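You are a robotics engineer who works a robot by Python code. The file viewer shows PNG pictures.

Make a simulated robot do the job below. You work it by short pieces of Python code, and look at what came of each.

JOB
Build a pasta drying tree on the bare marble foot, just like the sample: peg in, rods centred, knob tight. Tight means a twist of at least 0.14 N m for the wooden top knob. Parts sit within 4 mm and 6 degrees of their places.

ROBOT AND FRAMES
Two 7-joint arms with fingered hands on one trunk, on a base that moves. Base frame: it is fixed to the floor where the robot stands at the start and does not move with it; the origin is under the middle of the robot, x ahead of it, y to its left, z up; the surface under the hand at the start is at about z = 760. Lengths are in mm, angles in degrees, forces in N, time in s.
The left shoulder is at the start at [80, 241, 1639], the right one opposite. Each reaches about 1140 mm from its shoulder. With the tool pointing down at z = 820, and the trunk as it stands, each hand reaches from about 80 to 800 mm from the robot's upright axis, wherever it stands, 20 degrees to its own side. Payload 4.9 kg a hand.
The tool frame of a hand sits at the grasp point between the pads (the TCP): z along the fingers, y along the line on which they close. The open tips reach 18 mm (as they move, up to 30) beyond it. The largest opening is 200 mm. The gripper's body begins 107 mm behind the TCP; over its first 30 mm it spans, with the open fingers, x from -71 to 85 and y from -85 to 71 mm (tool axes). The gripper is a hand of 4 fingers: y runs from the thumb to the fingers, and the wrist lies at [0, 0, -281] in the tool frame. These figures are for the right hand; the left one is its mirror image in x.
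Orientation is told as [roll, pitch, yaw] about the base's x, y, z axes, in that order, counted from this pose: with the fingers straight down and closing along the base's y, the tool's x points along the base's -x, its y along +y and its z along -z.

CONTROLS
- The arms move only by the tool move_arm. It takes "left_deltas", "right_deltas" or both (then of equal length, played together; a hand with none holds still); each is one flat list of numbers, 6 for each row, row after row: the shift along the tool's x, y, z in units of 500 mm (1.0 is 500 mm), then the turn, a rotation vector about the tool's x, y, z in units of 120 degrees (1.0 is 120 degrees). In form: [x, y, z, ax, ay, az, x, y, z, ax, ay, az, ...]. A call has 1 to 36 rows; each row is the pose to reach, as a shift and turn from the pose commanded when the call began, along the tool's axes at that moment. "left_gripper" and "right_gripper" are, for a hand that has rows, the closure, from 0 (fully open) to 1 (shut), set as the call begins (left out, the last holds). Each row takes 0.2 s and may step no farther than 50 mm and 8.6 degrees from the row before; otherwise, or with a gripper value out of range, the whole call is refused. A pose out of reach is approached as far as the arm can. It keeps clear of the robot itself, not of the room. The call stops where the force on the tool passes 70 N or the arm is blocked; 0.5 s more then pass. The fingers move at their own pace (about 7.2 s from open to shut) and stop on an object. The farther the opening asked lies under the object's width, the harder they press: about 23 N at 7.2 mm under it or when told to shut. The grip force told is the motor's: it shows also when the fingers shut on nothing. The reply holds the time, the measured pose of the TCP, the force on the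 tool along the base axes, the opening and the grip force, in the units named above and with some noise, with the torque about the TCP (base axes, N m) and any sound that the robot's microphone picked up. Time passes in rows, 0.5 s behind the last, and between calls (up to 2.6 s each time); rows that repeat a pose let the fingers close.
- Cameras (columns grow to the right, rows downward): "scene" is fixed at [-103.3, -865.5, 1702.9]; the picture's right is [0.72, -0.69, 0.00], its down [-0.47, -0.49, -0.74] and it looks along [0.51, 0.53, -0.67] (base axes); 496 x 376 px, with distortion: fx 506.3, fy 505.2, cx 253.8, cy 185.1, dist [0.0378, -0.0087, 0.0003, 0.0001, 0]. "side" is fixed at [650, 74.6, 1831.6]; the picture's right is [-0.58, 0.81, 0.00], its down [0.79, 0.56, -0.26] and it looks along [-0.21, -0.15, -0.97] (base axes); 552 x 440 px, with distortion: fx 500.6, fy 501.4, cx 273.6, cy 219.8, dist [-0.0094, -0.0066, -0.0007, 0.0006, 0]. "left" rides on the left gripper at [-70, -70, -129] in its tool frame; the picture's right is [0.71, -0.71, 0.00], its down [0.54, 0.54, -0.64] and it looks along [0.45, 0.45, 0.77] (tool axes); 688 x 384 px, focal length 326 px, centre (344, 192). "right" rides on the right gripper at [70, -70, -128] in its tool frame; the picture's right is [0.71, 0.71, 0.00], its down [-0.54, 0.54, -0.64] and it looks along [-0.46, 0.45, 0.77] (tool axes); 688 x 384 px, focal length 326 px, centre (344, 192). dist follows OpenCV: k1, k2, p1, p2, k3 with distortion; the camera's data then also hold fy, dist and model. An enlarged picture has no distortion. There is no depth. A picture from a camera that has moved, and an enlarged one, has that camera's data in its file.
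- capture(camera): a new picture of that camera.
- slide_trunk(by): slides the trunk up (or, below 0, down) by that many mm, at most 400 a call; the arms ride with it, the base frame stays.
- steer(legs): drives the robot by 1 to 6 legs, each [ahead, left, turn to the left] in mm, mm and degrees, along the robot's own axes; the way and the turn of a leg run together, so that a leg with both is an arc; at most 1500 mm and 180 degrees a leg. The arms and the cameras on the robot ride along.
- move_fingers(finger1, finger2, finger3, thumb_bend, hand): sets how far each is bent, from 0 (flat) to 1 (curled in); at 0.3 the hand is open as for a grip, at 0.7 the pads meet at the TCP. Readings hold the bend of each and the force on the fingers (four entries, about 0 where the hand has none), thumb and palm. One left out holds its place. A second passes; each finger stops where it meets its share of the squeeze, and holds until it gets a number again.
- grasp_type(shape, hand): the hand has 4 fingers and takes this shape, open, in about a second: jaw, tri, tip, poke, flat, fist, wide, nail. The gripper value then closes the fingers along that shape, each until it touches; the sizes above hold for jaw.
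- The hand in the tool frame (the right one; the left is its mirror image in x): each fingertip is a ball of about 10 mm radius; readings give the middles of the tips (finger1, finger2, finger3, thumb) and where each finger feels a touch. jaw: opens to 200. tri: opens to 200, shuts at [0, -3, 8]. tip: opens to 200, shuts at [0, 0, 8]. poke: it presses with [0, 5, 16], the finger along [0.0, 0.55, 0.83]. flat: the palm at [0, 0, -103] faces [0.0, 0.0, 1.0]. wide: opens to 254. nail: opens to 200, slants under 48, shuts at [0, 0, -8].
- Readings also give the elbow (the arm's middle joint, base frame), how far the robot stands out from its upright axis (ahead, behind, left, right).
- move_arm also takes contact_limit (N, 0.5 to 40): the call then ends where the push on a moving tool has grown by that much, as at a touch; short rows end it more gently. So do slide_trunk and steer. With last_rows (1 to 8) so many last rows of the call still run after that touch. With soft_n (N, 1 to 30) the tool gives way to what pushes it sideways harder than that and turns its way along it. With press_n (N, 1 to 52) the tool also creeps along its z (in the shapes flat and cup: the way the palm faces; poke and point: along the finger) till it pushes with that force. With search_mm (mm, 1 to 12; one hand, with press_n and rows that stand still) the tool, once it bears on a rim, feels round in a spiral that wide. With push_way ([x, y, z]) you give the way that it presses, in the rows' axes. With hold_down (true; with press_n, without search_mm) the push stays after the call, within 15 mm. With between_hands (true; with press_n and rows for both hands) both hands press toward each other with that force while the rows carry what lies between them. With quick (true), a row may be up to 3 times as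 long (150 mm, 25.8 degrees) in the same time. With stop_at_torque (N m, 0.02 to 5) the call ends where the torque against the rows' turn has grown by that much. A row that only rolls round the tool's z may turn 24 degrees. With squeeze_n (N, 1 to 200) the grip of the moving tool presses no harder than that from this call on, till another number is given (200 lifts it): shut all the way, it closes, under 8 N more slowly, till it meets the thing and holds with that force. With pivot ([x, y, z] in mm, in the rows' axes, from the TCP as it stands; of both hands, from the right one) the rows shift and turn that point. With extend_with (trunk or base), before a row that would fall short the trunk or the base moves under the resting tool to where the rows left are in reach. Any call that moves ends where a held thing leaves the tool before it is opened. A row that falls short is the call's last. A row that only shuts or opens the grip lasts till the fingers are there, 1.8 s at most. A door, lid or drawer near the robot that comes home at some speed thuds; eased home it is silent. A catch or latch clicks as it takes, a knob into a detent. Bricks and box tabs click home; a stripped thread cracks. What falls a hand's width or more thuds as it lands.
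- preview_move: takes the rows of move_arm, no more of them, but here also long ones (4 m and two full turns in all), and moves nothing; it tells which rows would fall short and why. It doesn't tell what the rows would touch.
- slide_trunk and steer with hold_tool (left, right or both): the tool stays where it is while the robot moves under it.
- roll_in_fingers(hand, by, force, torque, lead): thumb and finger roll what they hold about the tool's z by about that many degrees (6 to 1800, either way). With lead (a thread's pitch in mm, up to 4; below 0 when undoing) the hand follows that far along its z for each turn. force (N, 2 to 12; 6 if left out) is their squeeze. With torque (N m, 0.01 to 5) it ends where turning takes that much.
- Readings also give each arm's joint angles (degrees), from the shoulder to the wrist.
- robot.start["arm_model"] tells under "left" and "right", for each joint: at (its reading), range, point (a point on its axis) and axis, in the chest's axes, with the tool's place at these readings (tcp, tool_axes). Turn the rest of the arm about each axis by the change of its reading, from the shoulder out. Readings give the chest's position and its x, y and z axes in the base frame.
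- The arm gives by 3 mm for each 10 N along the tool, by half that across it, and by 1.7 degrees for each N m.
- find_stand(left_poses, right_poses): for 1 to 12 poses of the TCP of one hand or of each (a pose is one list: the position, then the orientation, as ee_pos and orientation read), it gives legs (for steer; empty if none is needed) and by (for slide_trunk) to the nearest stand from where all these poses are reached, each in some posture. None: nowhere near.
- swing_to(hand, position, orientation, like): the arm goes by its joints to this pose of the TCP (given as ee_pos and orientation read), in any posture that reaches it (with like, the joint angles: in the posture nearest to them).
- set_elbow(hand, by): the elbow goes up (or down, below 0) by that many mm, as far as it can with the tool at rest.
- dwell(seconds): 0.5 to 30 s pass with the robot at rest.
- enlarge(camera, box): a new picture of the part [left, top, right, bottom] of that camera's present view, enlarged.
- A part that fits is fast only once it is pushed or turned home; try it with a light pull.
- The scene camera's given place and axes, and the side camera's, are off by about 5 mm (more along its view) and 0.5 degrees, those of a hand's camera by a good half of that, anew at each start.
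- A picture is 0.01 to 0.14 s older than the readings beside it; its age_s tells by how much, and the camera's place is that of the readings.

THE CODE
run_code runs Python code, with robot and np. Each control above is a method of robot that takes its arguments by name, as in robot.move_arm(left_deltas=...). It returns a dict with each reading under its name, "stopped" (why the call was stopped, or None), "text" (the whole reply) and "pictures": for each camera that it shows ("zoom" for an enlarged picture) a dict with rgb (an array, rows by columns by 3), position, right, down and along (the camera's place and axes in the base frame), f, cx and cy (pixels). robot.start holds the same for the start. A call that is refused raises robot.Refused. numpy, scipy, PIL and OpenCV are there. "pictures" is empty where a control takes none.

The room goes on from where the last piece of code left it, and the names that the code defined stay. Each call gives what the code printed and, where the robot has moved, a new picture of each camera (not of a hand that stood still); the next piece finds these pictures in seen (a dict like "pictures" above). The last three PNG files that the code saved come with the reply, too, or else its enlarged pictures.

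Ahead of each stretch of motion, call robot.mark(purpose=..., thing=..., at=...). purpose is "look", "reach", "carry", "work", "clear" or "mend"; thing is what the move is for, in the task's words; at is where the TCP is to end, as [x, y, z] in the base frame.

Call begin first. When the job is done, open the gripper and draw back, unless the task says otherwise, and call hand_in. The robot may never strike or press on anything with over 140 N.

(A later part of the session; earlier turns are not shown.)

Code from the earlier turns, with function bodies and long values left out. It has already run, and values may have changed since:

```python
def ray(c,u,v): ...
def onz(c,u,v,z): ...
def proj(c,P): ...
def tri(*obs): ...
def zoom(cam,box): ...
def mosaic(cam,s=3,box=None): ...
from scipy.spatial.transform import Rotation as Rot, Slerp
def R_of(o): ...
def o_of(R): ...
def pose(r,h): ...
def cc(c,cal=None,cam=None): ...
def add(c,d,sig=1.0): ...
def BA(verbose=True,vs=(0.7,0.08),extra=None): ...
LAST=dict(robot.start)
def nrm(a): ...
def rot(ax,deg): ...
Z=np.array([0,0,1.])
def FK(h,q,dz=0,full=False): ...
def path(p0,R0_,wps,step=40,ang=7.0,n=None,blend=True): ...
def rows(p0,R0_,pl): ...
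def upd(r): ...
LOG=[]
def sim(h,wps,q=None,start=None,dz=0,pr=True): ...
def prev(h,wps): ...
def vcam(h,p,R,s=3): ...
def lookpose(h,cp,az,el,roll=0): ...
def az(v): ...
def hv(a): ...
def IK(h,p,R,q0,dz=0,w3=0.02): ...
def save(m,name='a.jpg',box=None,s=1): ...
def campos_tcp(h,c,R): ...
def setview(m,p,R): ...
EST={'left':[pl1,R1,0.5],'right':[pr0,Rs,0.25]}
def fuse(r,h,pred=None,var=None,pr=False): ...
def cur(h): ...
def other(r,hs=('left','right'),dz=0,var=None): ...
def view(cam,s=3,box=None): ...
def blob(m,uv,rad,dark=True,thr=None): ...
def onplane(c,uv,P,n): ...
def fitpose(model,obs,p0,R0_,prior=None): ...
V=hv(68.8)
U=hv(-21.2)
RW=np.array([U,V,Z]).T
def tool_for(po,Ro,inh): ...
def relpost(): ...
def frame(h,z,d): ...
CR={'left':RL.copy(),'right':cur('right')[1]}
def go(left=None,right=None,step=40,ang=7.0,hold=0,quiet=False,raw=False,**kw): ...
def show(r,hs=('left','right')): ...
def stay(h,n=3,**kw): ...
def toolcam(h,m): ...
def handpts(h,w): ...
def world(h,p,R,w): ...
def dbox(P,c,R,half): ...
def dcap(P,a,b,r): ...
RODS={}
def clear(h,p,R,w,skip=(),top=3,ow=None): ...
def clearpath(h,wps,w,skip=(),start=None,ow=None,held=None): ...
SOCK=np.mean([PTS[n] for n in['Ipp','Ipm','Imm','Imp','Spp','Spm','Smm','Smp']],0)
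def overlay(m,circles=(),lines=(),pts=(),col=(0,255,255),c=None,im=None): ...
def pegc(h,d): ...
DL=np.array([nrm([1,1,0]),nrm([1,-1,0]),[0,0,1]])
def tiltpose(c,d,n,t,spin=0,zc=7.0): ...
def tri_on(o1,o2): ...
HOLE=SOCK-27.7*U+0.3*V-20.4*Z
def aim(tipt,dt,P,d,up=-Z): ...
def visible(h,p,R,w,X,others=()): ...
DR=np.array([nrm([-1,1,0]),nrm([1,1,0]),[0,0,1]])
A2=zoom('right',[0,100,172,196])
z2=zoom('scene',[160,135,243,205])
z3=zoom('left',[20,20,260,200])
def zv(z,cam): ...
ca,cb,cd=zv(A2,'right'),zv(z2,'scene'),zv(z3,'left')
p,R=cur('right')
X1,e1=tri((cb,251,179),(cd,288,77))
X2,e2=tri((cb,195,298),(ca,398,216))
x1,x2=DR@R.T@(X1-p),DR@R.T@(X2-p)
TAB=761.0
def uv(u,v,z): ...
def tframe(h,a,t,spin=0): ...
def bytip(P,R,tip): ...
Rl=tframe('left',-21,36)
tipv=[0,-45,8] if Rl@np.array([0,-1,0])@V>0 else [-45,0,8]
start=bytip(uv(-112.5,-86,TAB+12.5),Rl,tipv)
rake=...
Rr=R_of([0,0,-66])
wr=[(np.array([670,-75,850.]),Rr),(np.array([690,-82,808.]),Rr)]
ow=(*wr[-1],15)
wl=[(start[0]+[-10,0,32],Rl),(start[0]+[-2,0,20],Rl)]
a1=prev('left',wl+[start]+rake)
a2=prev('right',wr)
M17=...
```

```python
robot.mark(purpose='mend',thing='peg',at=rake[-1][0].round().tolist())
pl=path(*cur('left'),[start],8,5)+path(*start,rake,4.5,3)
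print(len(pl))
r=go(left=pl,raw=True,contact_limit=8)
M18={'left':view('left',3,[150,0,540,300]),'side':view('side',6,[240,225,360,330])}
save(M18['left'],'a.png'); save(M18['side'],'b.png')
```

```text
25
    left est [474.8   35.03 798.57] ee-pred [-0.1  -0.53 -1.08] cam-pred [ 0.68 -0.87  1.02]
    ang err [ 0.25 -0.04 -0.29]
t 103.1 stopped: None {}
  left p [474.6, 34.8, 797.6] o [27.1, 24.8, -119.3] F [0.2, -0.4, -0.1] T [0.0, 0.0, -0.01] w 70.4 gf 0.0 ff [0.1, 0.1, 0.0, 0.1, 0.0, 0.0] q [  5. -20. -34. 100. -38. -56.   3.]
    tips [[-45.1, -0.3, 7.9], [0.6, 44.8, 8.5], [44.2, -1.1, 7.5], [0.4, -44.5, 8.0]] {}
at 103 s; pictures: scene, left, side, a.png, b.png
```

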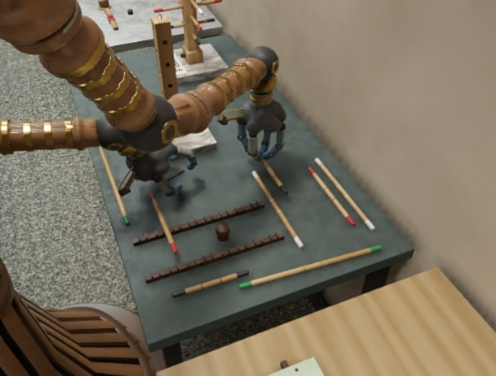

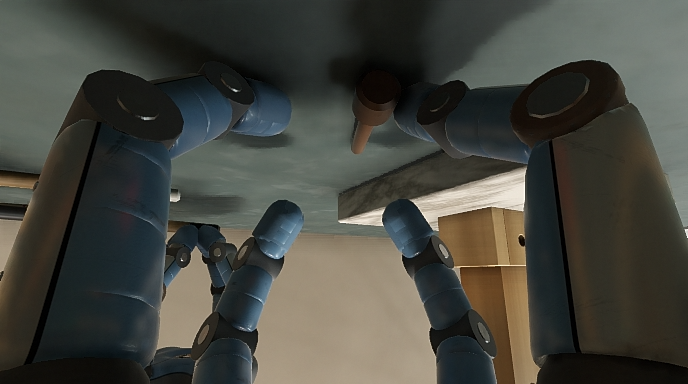

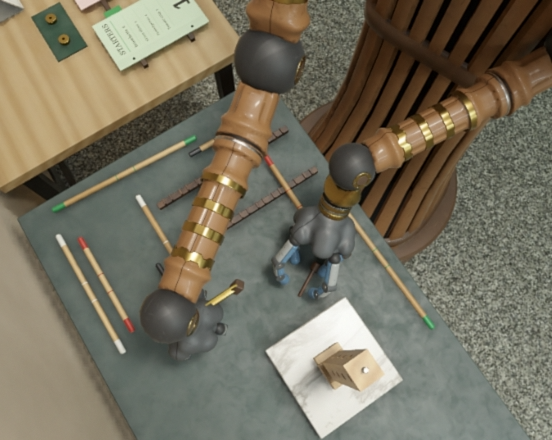

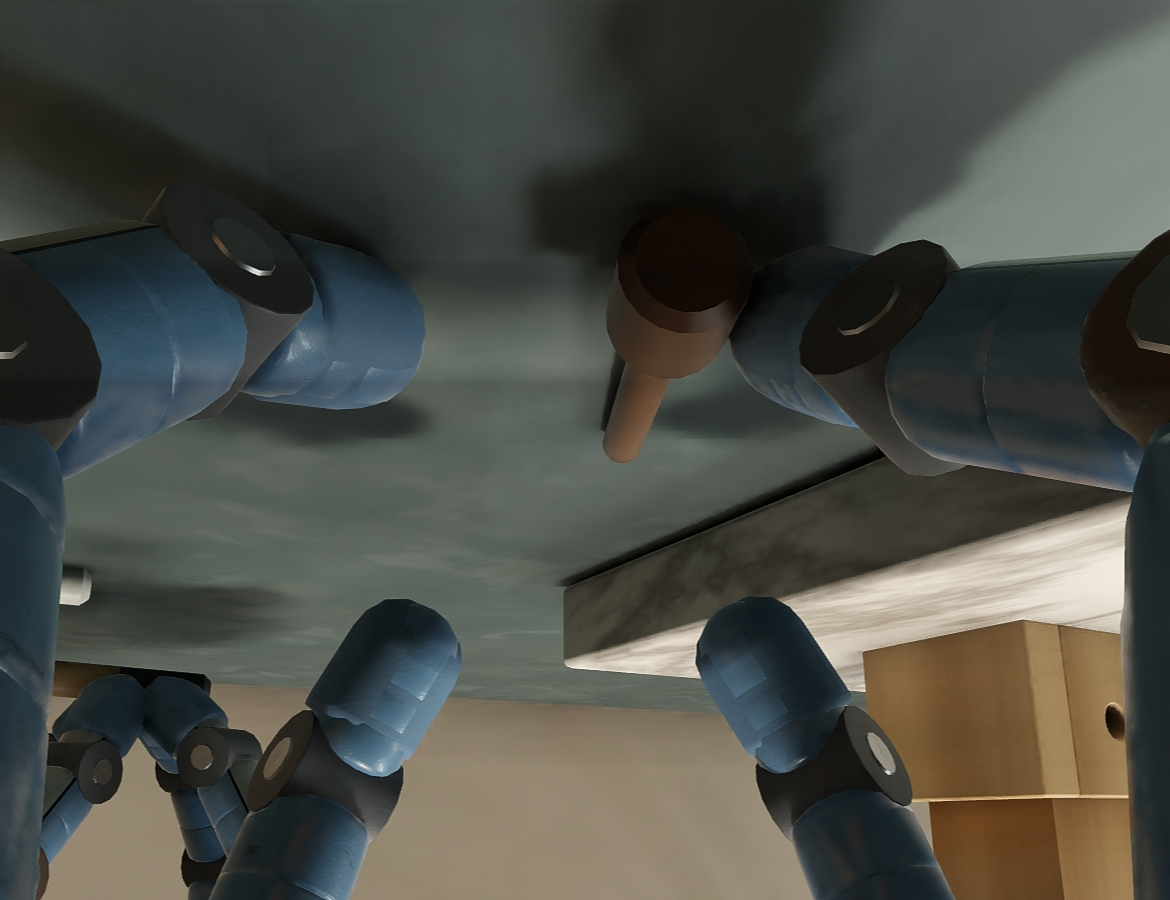

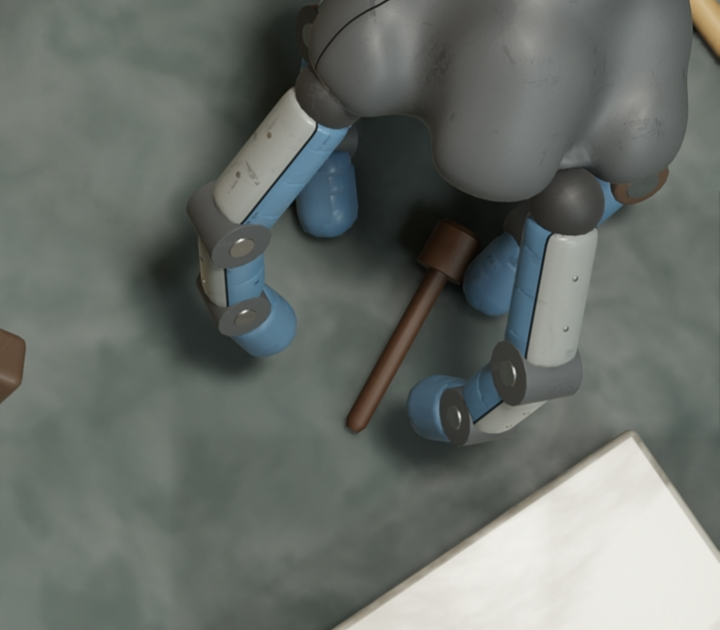

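```python
c1,c2=cc(M18['side']),cc(M18['left'])
h1=onz(c1,440,268,770); t1=onz(c1,356,427,765); h2=onz(c2,688,260,771.4); t2=onz(c2,620,446,765)
print(h1,t1,h2,t2,az(t1-h1),tri((c1,356,427),(c2,620,446)))
dp=nrm(t1-h1); phd=h1-18*dp; o,d=ray(c2,688,260); ph2=o+d*((phd-o)@d); print(phd,ph2)
o,d=ray(c2,620,446); t3=o+d*((t1-o)@d); print(t3,az(t3-ph2))
phd=(phd+2*ph2)/3; apg=(az(t1-h1)+az(t3-ph2))/2
Rl=tframe('left',apg,6)
cen=phd+24*hv(apg); cen[2]=TAB+10.7+23.3*np.sin(np.radians(6))
gl=(cen-8*Rl[:,2],Rl)
p,R=cur('left'); mid=(p+11*hv(100)+[0,0,3],CR['left'])
wl=[mid,(gl[0]+[0,0,7],Rl)]
for pp_,RR in path(p,R,wl,5,5):
    P,rad,l=world('left',pp_,RR,46); print(round((dcap(P,phd+5*dp,phd+13*dp,9.5)-rad).min(),1),round((dcap(P,phd,phd+80*dp,4)-rad).min(),1),end=' | ')
clearpath('left',wl+[gl],52); a1=prev('left',wl+[gl])
if 'every row' in a1['text']:
    robot.mark(purpose='reach',thing='peg',at=gl[0].round().tolist())
    r=go(left=[mid]+path(*mid,wl[1:],8,5),raw=True,left_gripper=0.75)
    M19={'left':view('left',4,[250,70,440,290])}
    save(overlay(M19['left'],pegc(phd,nrm(t3-phd))),'a.png')
```

```text
[453.04  44.74 770.  ] [516.49  52.28 765.  ] [434.44  41.59 771.4 ] [513.68  49.52 765.  ] 6.769348794197231 (array([516.55,  51.22, 763.76]), [1.05, 1.05])
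[435.22  42.63 771.4 ] [435.17  41.81 770.93]
[516.5   50.14 763.87] 5.846295440810269
-0.8 2.1 | 1.7 5.1 | 4.4 8.4 | 5.5 10.2 | 5.3 10.6 | 4.9 10.4 | 4.9 10.4 | 4.9 10.4 | 5.0 10.5 | 5.3 10.6 | 5.5 10.6 |   clear left [(1.0, 'table', 'dist'), (21.6, 'marble', 'mid'), (26.6, 'R1', 'dist'), (52.5, 'G2', 'cam'), (72.4, 'socket', 'prox')]
every row is in reach
left fingertips at the last pose, as now bent (base frame): [[431.0, 9.0, 772.0], [494.0, 16.0, 778.0], [487.0, 79.0, 778.0], [424.0, 72.0, 771.0]]
    left est [458.27  44.68 789.26] ee-pred [-0.21  0.17 -0.09] cam-pred [0.67 0.09 1.23]
    ang err [-0.33 -0.19 -0.09]
t 105.3 stopped: None {}
  left p [458.0, 44.8, 789.0] o [4.6, 4.1, -128.6] F [-0.2, -0.1, 0.3] T [0.0, 0.01, 0.03] w 50.3 gf 0.0 ff [0.1, 0.1, 0.0, 0.0, 0.0, 0.0] q [  8.  -9. -32.  99.  -8. -86. -15.]
    tips [[-35.5, -0.3, 7.5], [0.4, 34.8, 8.0], [34.4, -0.4, 8.1], [-0.1, -35.3, 8.0]] {}
at 105 s; pictures: scene, left, side, a.png
```

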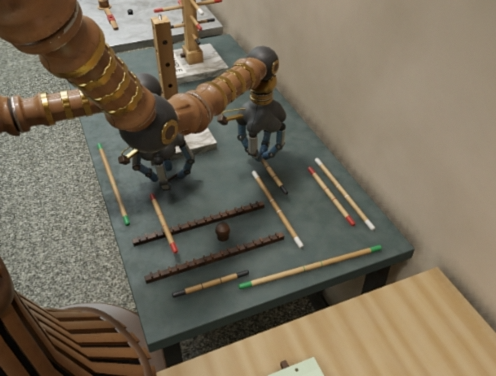

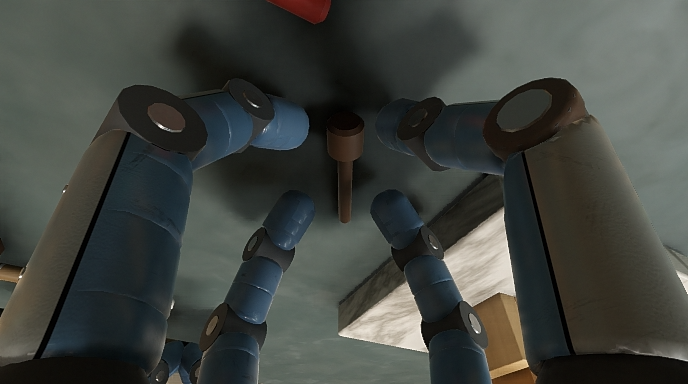

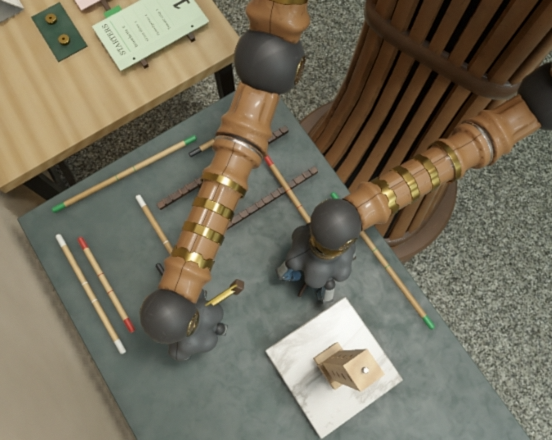

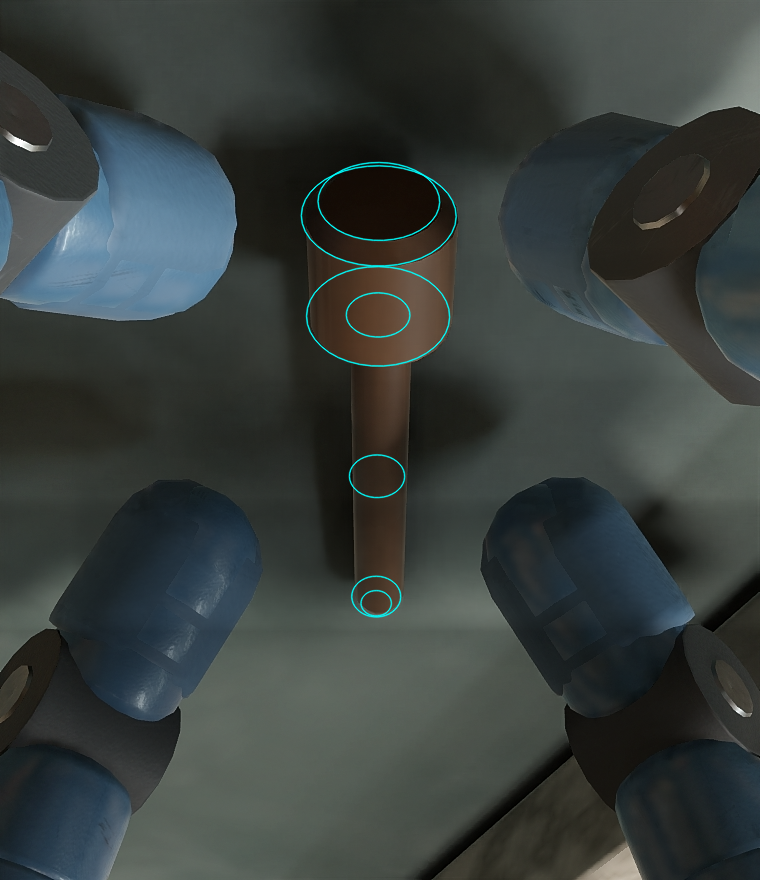

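```python
tg=gl[0]+1.3*hv(apg+90)+1.5*hv(apg)
r=go(left=[(tg+[0,0,z_],Rl) for z_ in(4,2,1,0.3,-0.4,-1.0,-1.5)],raw=True,contact_limit=3.5,left_gripper=0.785)
def diag(h):
    D=DL if h=='left' else DR
    print('   tips',(D@np.array(LAST[h+'_fingertips']).T).T.round(1).tolist(),'touch',[None if t is None else (D@np.array(t)).round(1).tolist() for t in LOG[-1].get(h+'_touch',[])])
B0=view('left',4,[250,70,440,290])
r=stay('left',2,left_gripper=1.0,squeeze_n=7); diag('left')
B1=view('left',4,[250,70,440,290])
save(np.hstack([B0['rgb'],B1['rgb']]),'a.png')
```

```text
left est [459.85  46.39 781.98] ee-pred [-0.26 -0.39  1.01] cam-pred [1.11 1.34 1.96]
    ang err [ 0.11  0.36 -0.14]
t 107.0 stopped: stopped in row 6 (left hand): the force on the tool changed by as much as was asked; the commanded pose now lies on the row's line, as far along as the tool got {'stopped in row 6 (left hand)': "the force on the tool changed by as much as was asked; the commanded pose now lies on the row's line, as far along as the tool got"}
  left p [459.3, 45.7, 781.6] o [3.9, 4.1, -128.7] F [0.1, 0.4, 2.1] T [0.06, 0.05, -0.02] w 42.2 gf 0.1 ff [0.3, 0.1, 0.0, 0.0, 2.1, 0.0] q [  8.  -8. -32.  97.  -8. -85. -14.]
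    tips [[-30.5, 0.3, 7.9], [0.5, 31.5, 8.1], [30.5, -0.3, 8.0], [-0.9, -30.9, 8.3]] {'left_touch': [[-29.5, -6.7, 20.2], None, None, [-5.8, -32.6, 19.4]]}
t 109.1 stopped: None {}
  left p [458.4, 46.2, 782.0] o [4.0, 4.1, -128.6] F [-0.8, -1.1, 2.4] T [0.02, -0.01, 0.0] w 20.8 gf 7.4 ff [4.9, 5.8, 4.6, 0.1, 6.2, 0.1] q [  8.  -8. -32.  97.  -8. -85. -14.]
    tips [[-19.9, 2.1, 5.8], [-1.9, 9.0, 6.7], [12.9, -1.8, 7.1], [-0.5, -22.7, 7.6]] {'left_mean force': [-0.09, 0.01, 1.76], 'left_touch': [[-14.7, -3.3, 8.3], [0.7, 3.5, 11.5], [9.7, 1.9, 15.9], [-5.2, -16.7, 8.1]]}
   tips [[-12.6, -15.6, 5.8], [5.0, -7.7, 6.7], [7.8, 10.4, 7.1], [-16.4, 15.7, 7.6]] touch [[-12.7, -8.1, 8.3], [3.0, -2.0, 11.5], [8.2, 5.5, 15.9], [-15.5, 8.1, 8.1]]
at 109 s; pictures: scene, left, side, a.png
```

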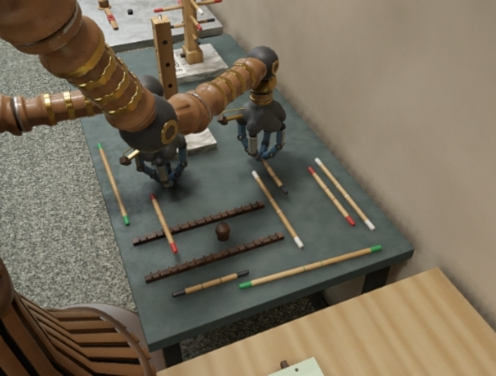

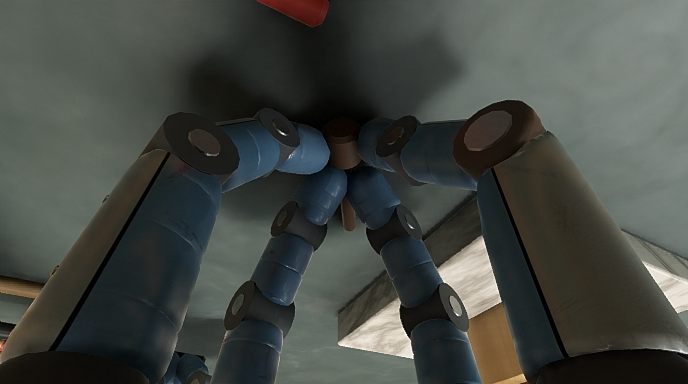

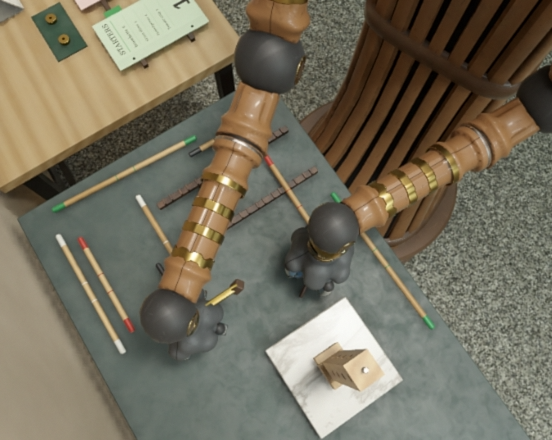

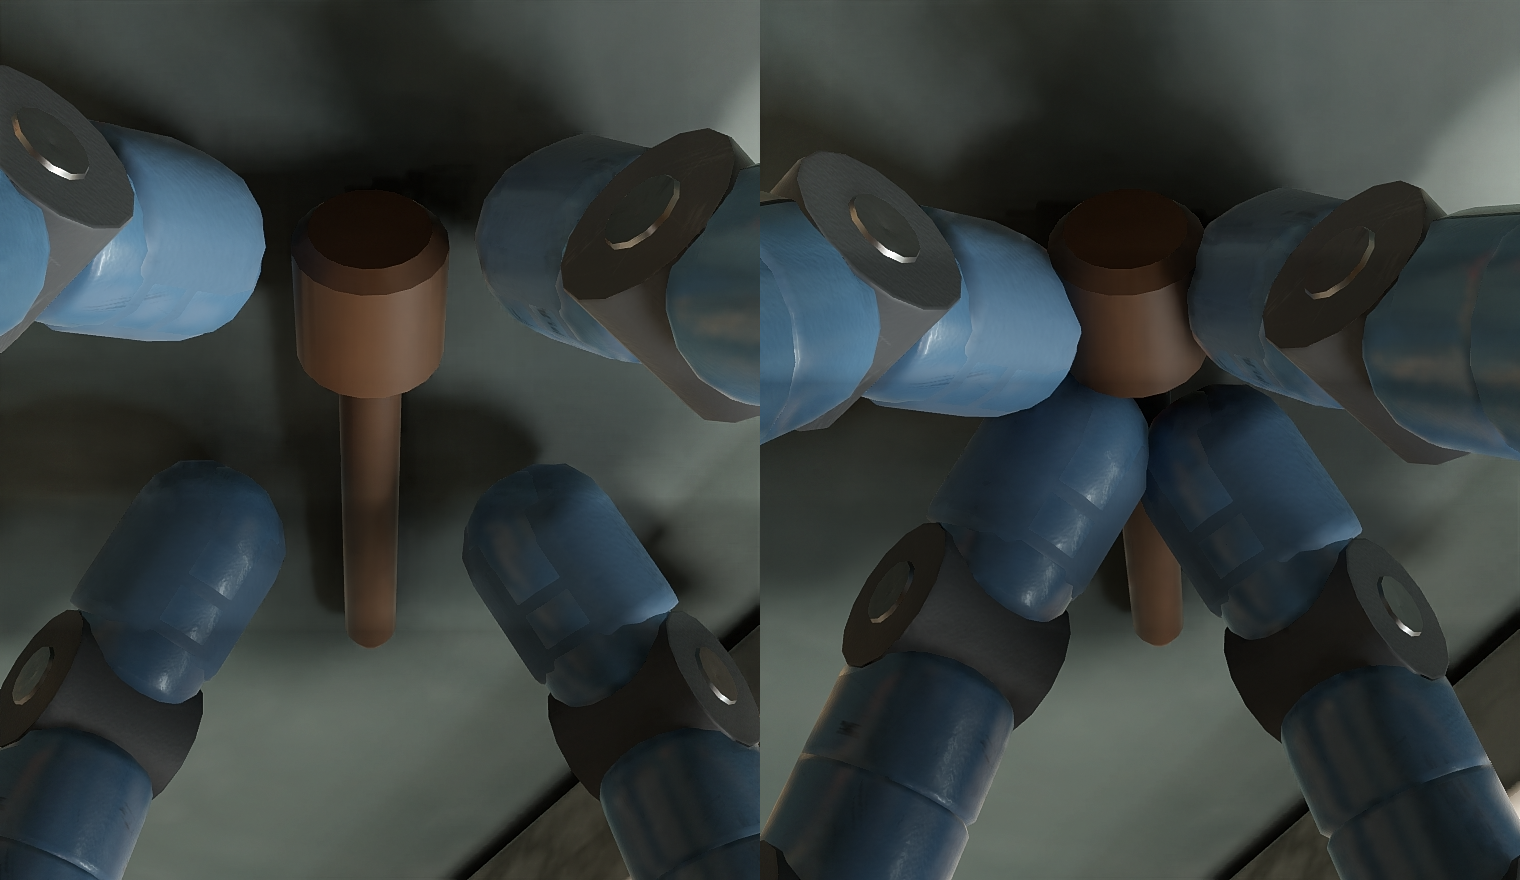

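```python
p,R=cur('left')
robot.mark(purpose='carry',thing='peg',at=(HOLE-38*U+[0,0,10]).round().tolist())
r=go(left=[(p+[0,0,16],CR['left'])],step=6); diag('left')
B2=view('left',4,[250,70,440,290]); C2=view('scene',6,[135,140,218,203]); D2=view('side',6,[260,250,352,323])
save(np.hstack([B1['rgb'],B2['rgb']]),'a.png',s=0.8); save(C2,'b.png',s=1.5); save(D2,'c.png')
```

```text
left est [459.55  45.8  798.42] ee-pred [ 0.78 -0.33  0.41] cam-pred [ 0.29 -0.95  1.5 ]
    ang err [-0.02  0.07  0.04]
t 110.5 stopped: None {}
  left p [460.1, 45.7, 798.5] o [4.0, 4.1, -128.6] F [0.8, 0.9, 0.3] T [0.0, 0.04, -0.01] w 22.1 gf 7.3 ff [6.3, 5.8, 4.6, 0.0, 7.2, 0.0] q [  8.  -8. -32. 100.  -8. -88. -14.]
    tips [[-20.0, 1.7, 7.1], [-1.5, 8.3, 5.7], [12.8, -1.0, 6.5], [-0.5, -22.7, 7.6]] {'left_touch': [[-15.3, -4.1, 7.7], [2.2, 5.3, 13.2], [10.1, 3.7, 14.6], [-5.0, -17.0, 7.9]]}
   tips [[-12.9, -15.3, 7.1], [4.8, -6.9, 5.7], [8.3, 9.8, 6.5], [-16.4, 15.7, 7.6]] touch [[-13.7, -7.9, 7.7], [5.3, -2.2, 13.2], [9.8, 4.5, 14.6], [-15.6, 8.5, 7.9]]
at 111 s; pictures: scene, left, side, a.png, b.png, c.png
```

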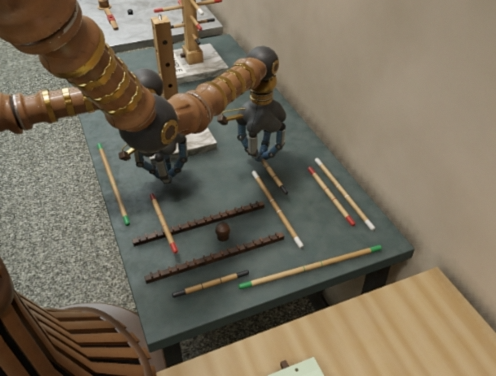

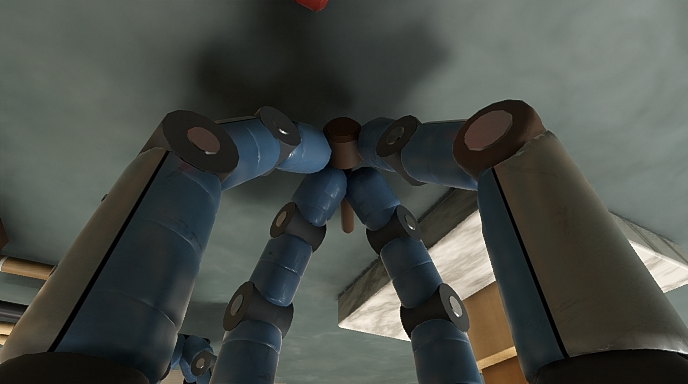

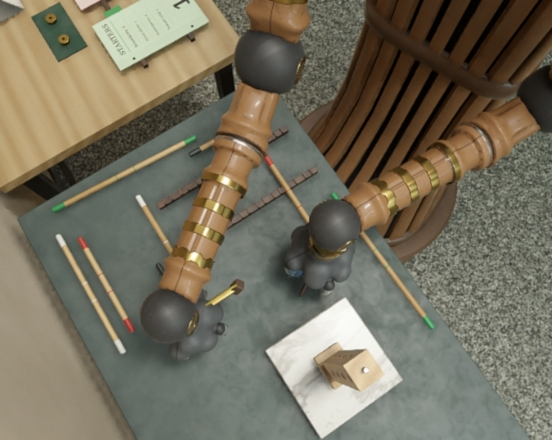

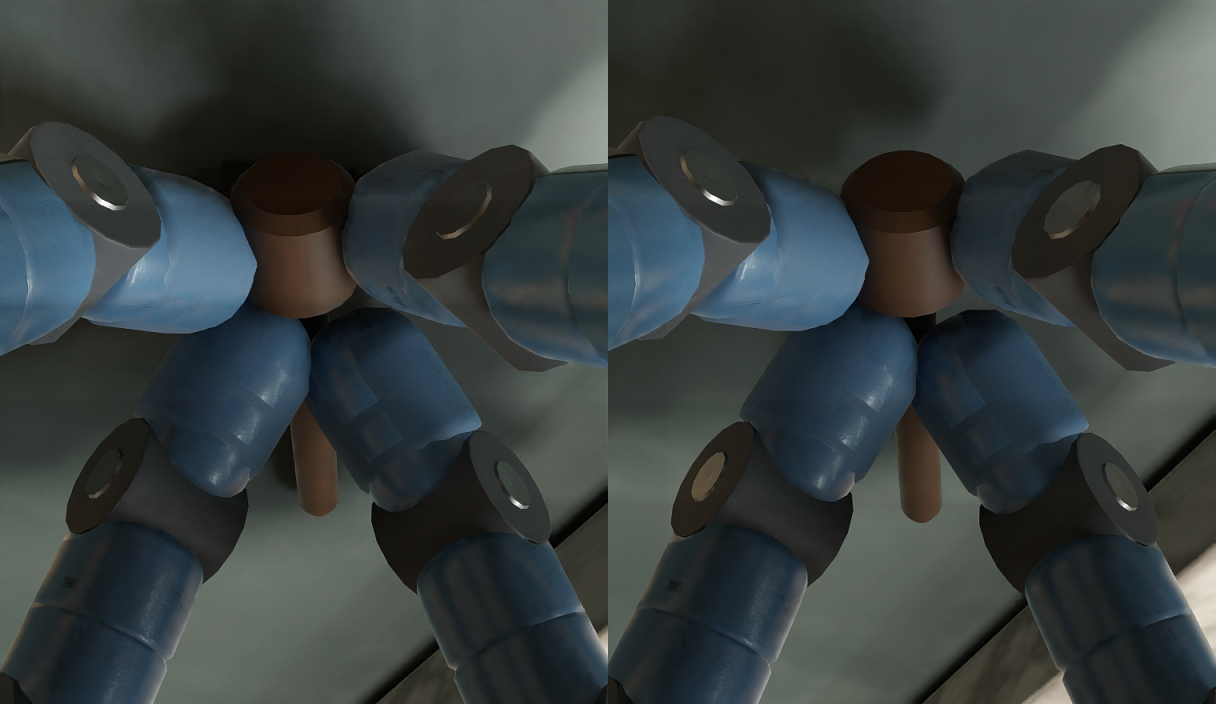

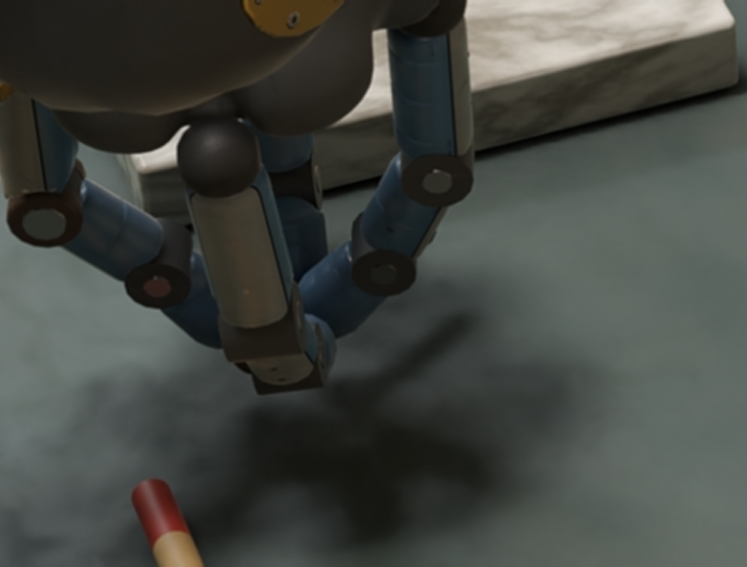

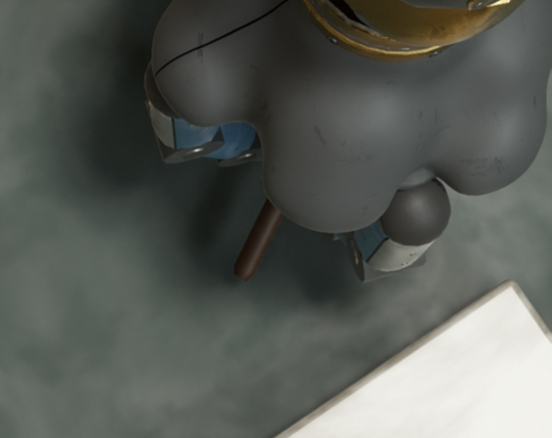

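```python
tc=toolcam('left',B2); p,R=cur('left')
o,d=ray(tc,367.5,239.5); hch=o+d*18*tc['f']/154/(d@tc['along'])
o,d=ray(tc,391,632); b_=d@(o-hch); s_=-b_+np.sqrt(b_**2-((o-hch)@(o-hch)-78**2)); tA=o+d*s_
tB=R.T@(tri_on((cc(B2),391,632),(cc(D2),244,272))[0]-p)
pb,Rb=B1['tcp']; tC=Rb.T@(onz(cc(B1),398,625,765)-pb); hC=Rb.T@(onz(cc(B1),365,242,771.2)-pb)
print([DL@x for x in(hch,hC,tA,tB,tC)])
tt=(tA+tB)/2; dpt=nrm(tt-hch); tpt=tt+2.5*dpt; print(DL@dpt,np.degrees(np.arcsin(dpt[2])))
o17=onplane(cc(M17['left']),(1113,602),SOCK-27.7*U,U); print('hole seen by left',RW.T@(o17-SOCK))
HOLE=SOCK-27.7*U+0.3*V-20.3*Z
pi_,Ri=aim(tpt,dpt,HOLE-5*U,U); print(pi_,o_of(Ri),clear('left',pi_,Ri,8),clear('left',pi_+25*U,Ri,8))
wl=[(uv(-105,-110,826),Slerp([0,1],Rot.from_matrix([CR['left'],Ri]))(0.5).as_matrix()),(pi_-18*U-25*V+2*Z,Ri),(pi_,Ri)]
clearpath('left',wl,20); print(min(dbox(np.array([pp_+RR@tpt]),SOCK-22*Z,RW,[28,35,22])[0] for pp_,RR in path(p,R,wl,3,1)),min(dbox(np.array([pp_+RR@tpt]),SOCK-60*Z,RW,[100,100,16])[0] for pp_,RR in path(p,R,wl,3,1)))
a1=prev('left',wl)
```

```text
[array([-20.41,  -1.28,  14.69]), array([-23.51,  -1.54,   8.58]), array([56.8 ,  1.68, 25.42]), array([54.39,  1.64, 23.12]), array([52.07,  2.73, 22.4 ])]
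[0.99 0.04 0.12] 7.179128751431653
hole seen by left [-27.7   -0.42 -21.43]
[506.32 221.61 832.72] [   4.89    5.26 -158.19] [(18.7, 'post', 'palm'), (21.7, 'marble', 'dist'), (33.5, 'socket', 'mid')] [(-6.3, 'post', 'palm'), (11.1, 'socket', 'mid'), (21.6, 'marble', 'dist')]
  clear left [(13.2, 'marble', 'dist'), (18.7, 'post', 'palm'), (20.3, 'table', 'dist'), (30.2, 'socket', 'mid'), (41.4, 'R1', 'dist')]
4.700000000000067 12.179465935007402
every row is in reach
left fingertips at the last pose, as now bent (base frame): [[488.0, 213.0, 824.0], [507.0, 212.0, 827.0], [518.0, 227.0, 827.0], [498.0, 241.0, 823.0]]
at 111 s; pictures: scene, side
```

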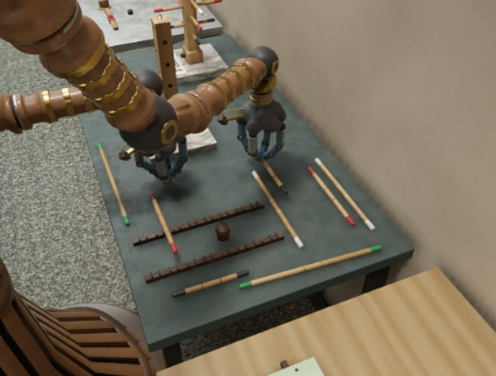

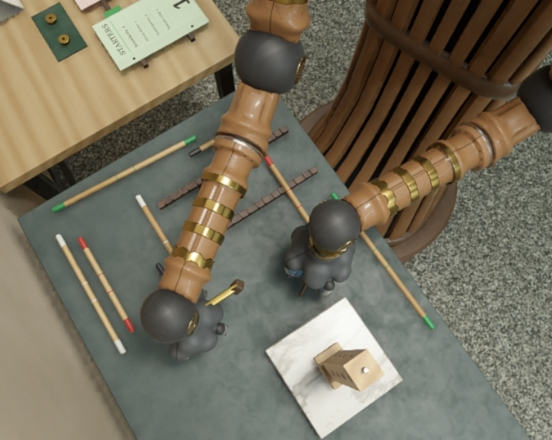

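```python
hch=DL.T@np.array([-23.3,-1.3,8.8]); o,d=ray(tc,391,632); tt=o+d*(0.6*((tC-o)@d)+0.4*((tB-o)@d)); dpt=nrm(tt-hch); tpt=tt+2.5*dpt; print(DL@tt,np.degrees(np.arcsin(dpt[2])))
HOLE=SOCK-27.7*U-0.1*V-20.9*Z
pi_,Ri=aim(tpt,dpt,HOLE-4*U,U); print(clear('left',pi_+24*U,Ri,8))
wl=[(uv(-108,-115,826),Slerp([0,1],Rot.from_matrix([CR['left'],Ri]))(0.5).as_matrix()),(pi_-18*U-25*V+2*Z,Ri),(pi_,Ri)]
r=go(left=wl,step=16,ang=5); diag('left')
B3=view('left',4,[250,70,440,290]); E3=view('left',6,[290,195,405,275]); D3=view('side',6,[320,325,412,398]); C3=view('scene',6,[125,95,208,158])
p,R=cur('left'); print('tip rel hole',RW.T@(p+R@tpt-HOLE))
save(np.hstack([B2['rgb'],B3['rgb']]),'a.png',s=0.6); save(overlay(E3,[(HOLE,U,4.5)]),'b.png',s=1.5); save(np.hstack([D3['rgb'][:378],C3['rgb']]),'c.png')
```

```text
[53.45  1.63 22.22] 9.912253479623738
[(-2.5, 'post', 'palm'), (8.1, 'socket', 'mid'), (16.1, 'marble', 'dist')]
    left est [508.2  220.1  827.48] ee-pred [-0.87  0.01 -0.47] cam-pred [-0.58 -0.38 -0.06]
    ang err [ 0.2  -0.29  0.37]
t 114.1 stopped: None {}
  left p [507.8, 220.2, 827.2] o [6.7, 7.6, -157.6] F [0.0, -0.5, -0.5] T [-0.05, -0.02, 0.01] w 20.8 gf 6.8 ff [6.3, 7.3, 6.2, 0.0, 7.7, 0.0] q [ 10. -10. -10. 106.   2. -86. -69.]
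    tips [[-19.7, 1.5, 6.8], [-1.3, 9.2, 7.3], [13.3, -0.7, 7.3], [-0.5, -22.7, 7.6]] {'left_touch': [[-16.7, -4.0, 7.6], [2.4, 4.6, 12.3], [10.5, 4.5, 15.7], [-5.3, -16.7, 8.0]]}
   tips [[-12.9, -15.0, 6.8], [5.6, -7.4, 7.3], [8.9, 9.9, 7.3], [-16.4, 15.7, 7.6]] touch [[-14.6, -9.0, 7.6], [4.9, -1.6, 12.3], [10.6, 4.2, 15.7], [-15.6, 8.1, 8.0]]
tip rel hole [-4.36  0.19  0.01]
at 114 s; pictures: scene, left, side, a.png, b.png, c.png
```

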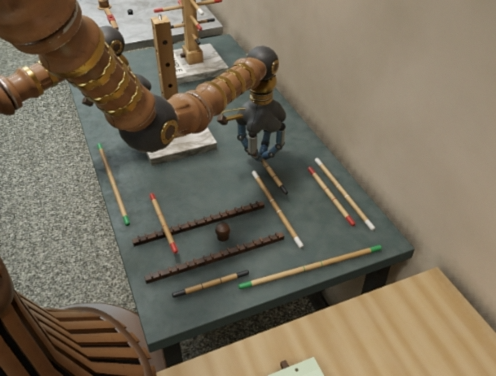

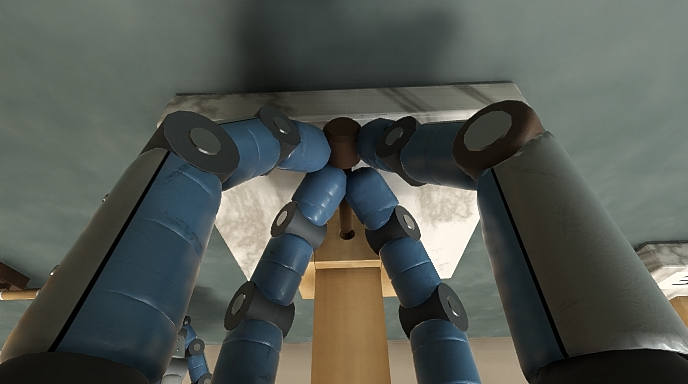

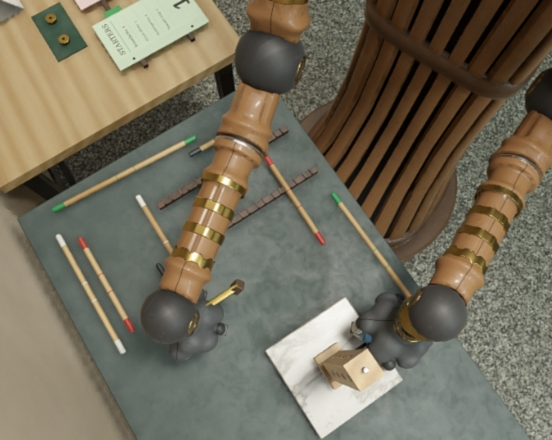

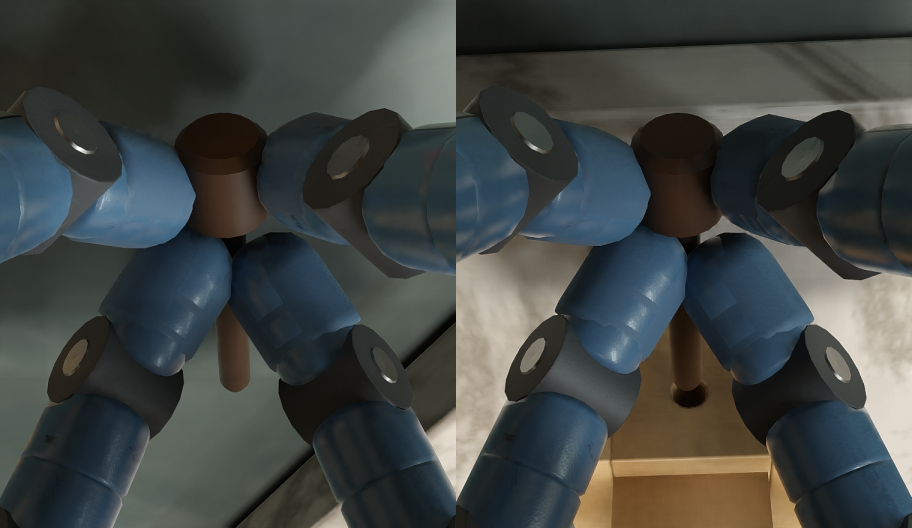

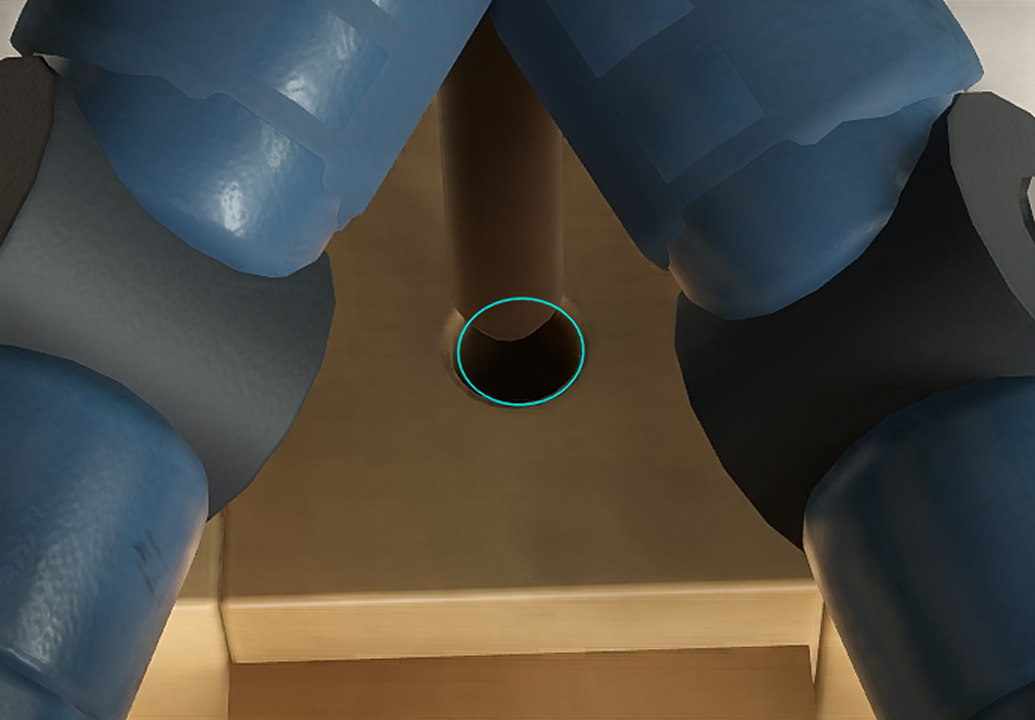

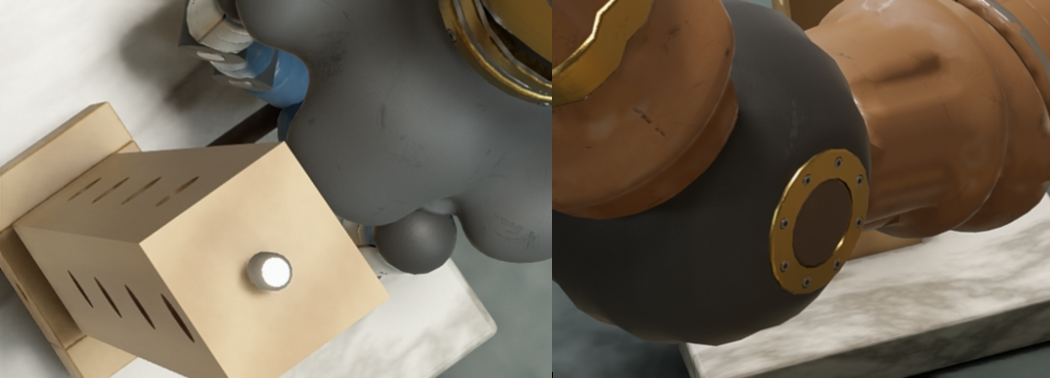

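```python
c=cc(E3); p,R=cur('left'); o,d=ray(c,510/1.5,294/1.5); X=p+R@tt; X=o+d*((X-o)@d); Hs=onplane(c,(519/1.5,352/1.5),HOLE,U)
e=RW.T@(X-Hs); print(e,RW.T@R@dpt)
q0=p-e[1]*V-e[2]*Z
robot.mark(purpose='work',thing='peg',at=(q0+21*U).round().tolist())
r=go(left=[(q0+s*U,CR['left']) for s in(1,3,5,7,9,11.5,14,16.5,19,21)],raw=True,contact_limit=3.5); diag('left')
p,R=cur('left'); print('tip rel hole',RW.T@(p+R@tpt-HOLE))
B4=view('left',4,[250,70,440,290]); D4=view('side',6,[320,325,412,398])
save(np.hstack([B3['rgb'],B4['rgb']]),'a.png',s=0.8); save(D4,'b.png')
```

```text
[-7.   -0.43 -0.34] [1.   0.01 0.  ]
    left est [528.04 213.04 827.64] ee-pred [-0.23  0.   -0.82] cam-pred [0.97 0.82 0.2 ]
    ang err [ 0.2  -0.09  0.49]
t 116.6 stopped: None {}
  left p [527.7, 212.9, 827.0] o [6.6, 7.5, -157.4] F [-0.7, 1.3, -2.5] T [0.07, 0.14, 0.05] w 22.0 gf 7.1 ff [5.3, 7.6, 6.1, 0.0, 5.5, 0.0] q [ 10.  -8. -10. 104.   2. -87. -68.]
    tips [[-19.7, -0.1, 5.9], [-1.3, 10.2, 8.3], [13.9, 0.6, 6.6], [0.1, -19.2, 5.5]] {'left_touch': [[-16.9, -5.4, 13.2], [3.7, 8.1, 17.0], [10.1, 5.1, 17.9], [-5.3, -15.2, 10.1]]}
   tips [[-14.0, -13.9, 5.9], [6.3, -8.1, 8.3], [10.3, 9.4, 6.6], [-13.5, 13.6, 5.5]] touch [[-15.8, -8.1, 13.2], [8.3, -3.1, 17.0], [10.7, 3.5, 17.9], [-14.5, 7.0, 10.1]]
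tip rel hole [16.66  1.    0.03]
at 117 s; pictures: scene, left, side, a.png, b.png
```

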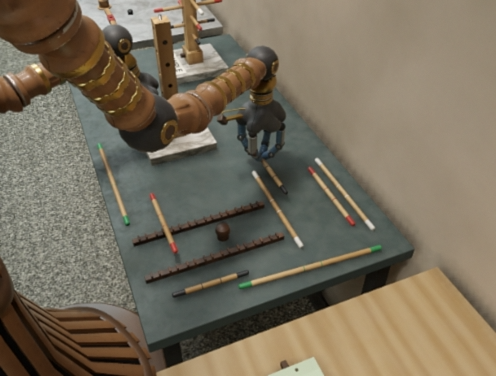

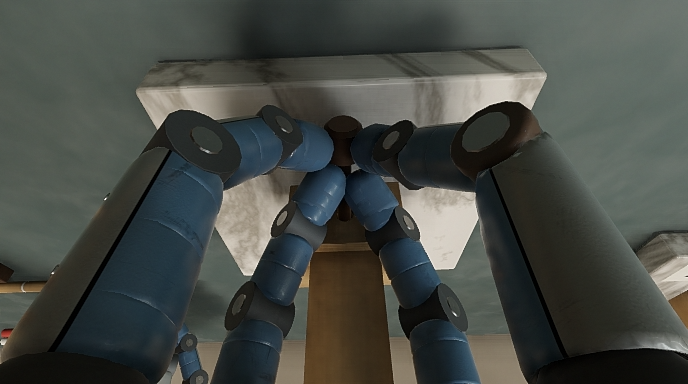

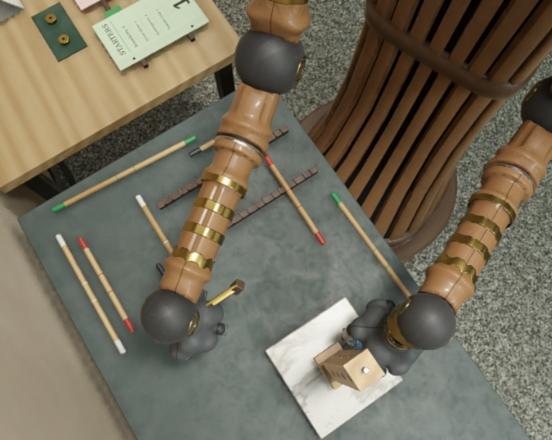

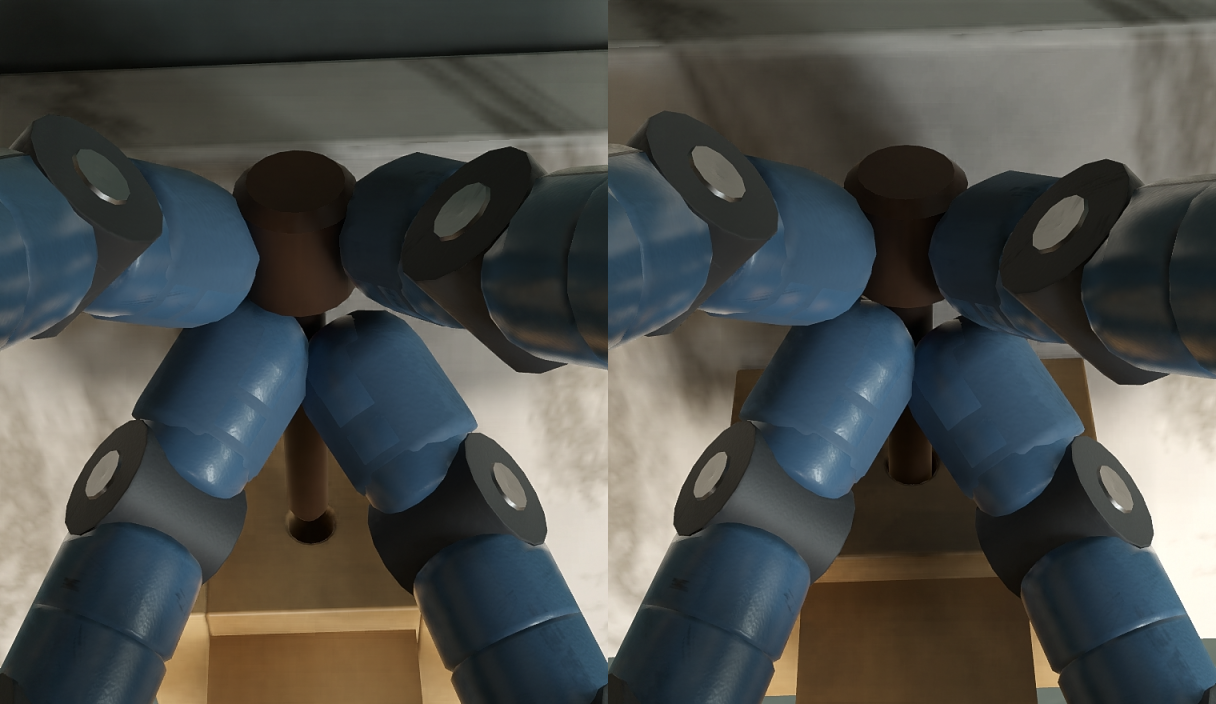

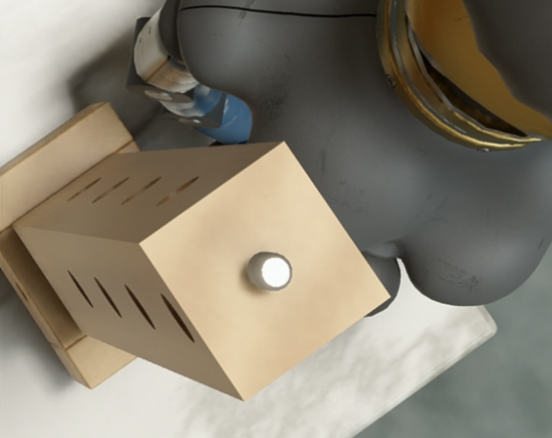

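```python
Rpu=tframe('left',-21.2,25)
def front(P,R,w,h='left'):
    D=DL if h=='left' else DR
    return P-R@(D.T@np.array([(w/2+10)*0.7071,0,8])),R
HZ=HOLE[2]
bk=front(uv(-100,0,HZ+15),Rpu,44)
robot.mark(purpose='reach',thing='peg',at=bk[0].round().tolist())
r=stay('left',1,left_gripper=0.78,squeeze_n=200)
clearpath('left',[bk],44); print(clear('left',*front(uv(-54,0,HZ),Rpu,4),4),clear('left',*front(uv(-112,0,HZ),Rpu,4),4))
r=go(left=[bk],step=14,ang=5)
B5=view('left',4,[250,70,440,290])
save(overlay(B5,pegc(HOLE-66*U,U)[:5]+[(HOLE,U,4.5)]),'a.png')
```

```text
t 117.5 stopped: None {}
  left p [528.0, 212.4, 827.3] o [6.6, 7.6, -157.6] F [0.2, -0.1, -0.5] T [0.03, 0.02, -0.01] w 45.0 gf 0.1 ff [0.0, 0.0, 0.3, 0.0, 0.1, 0.0] q [ 10.  -8. -10. 104.   2. -87. -68.]
    tips [[-30.9, 0.0, 7.6], [0.1, 32.6, 8.3], [31.0, 0.5, 8.4], [0.0, -32.1, 7.6]] {'left_mean force': [-0.21, 0.28, -0.57]}
  clear left [(5.2, 'socket', 'dist'), (5.8, 'post', 'palm'), (12.8, 'marble', 'dist'), (40.4, 'table', 'dist'), (62.8, 'G2', 'mid')]
[(5.9, 'marble', 'dist'), (11.8, 'socket', 'mid'), (18.9, 'post', 'mid')] [(16.0, 'marble', 'dist'), (37.3, 'table', 'dist'), (65.1, 'G2', 'mid')]
    left est [477.46 232.02 827.48] ee-pred [-0.72  0.4  -0.68] cam-pred [ 0.01  0.17 -0.31]
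    ang err [ 0.   0.1 -0.2]
t 119.0 stopped: None {}
  left p [476.9, 232.3, 827.0] o [18.2, 17.3, -153.6] F [0.2, -0.5, 0.3] T [0.01, 0.02, 0.0] w 45.3 gf 0.1 ff [0.1, 0.0, 0.0, 0.0, 0.0, 0.1] q [ 14. -22.  -5. 113.  12. -69. -78.]
    tips [[-32.1, -0.6, 7.2], [0.1, 32.6, 8.3], [31.0, 0.5, 8.4], [0.0, -32.1, 7.6]] {}
at 119 s; pictures: scene, left, side, a.png
```

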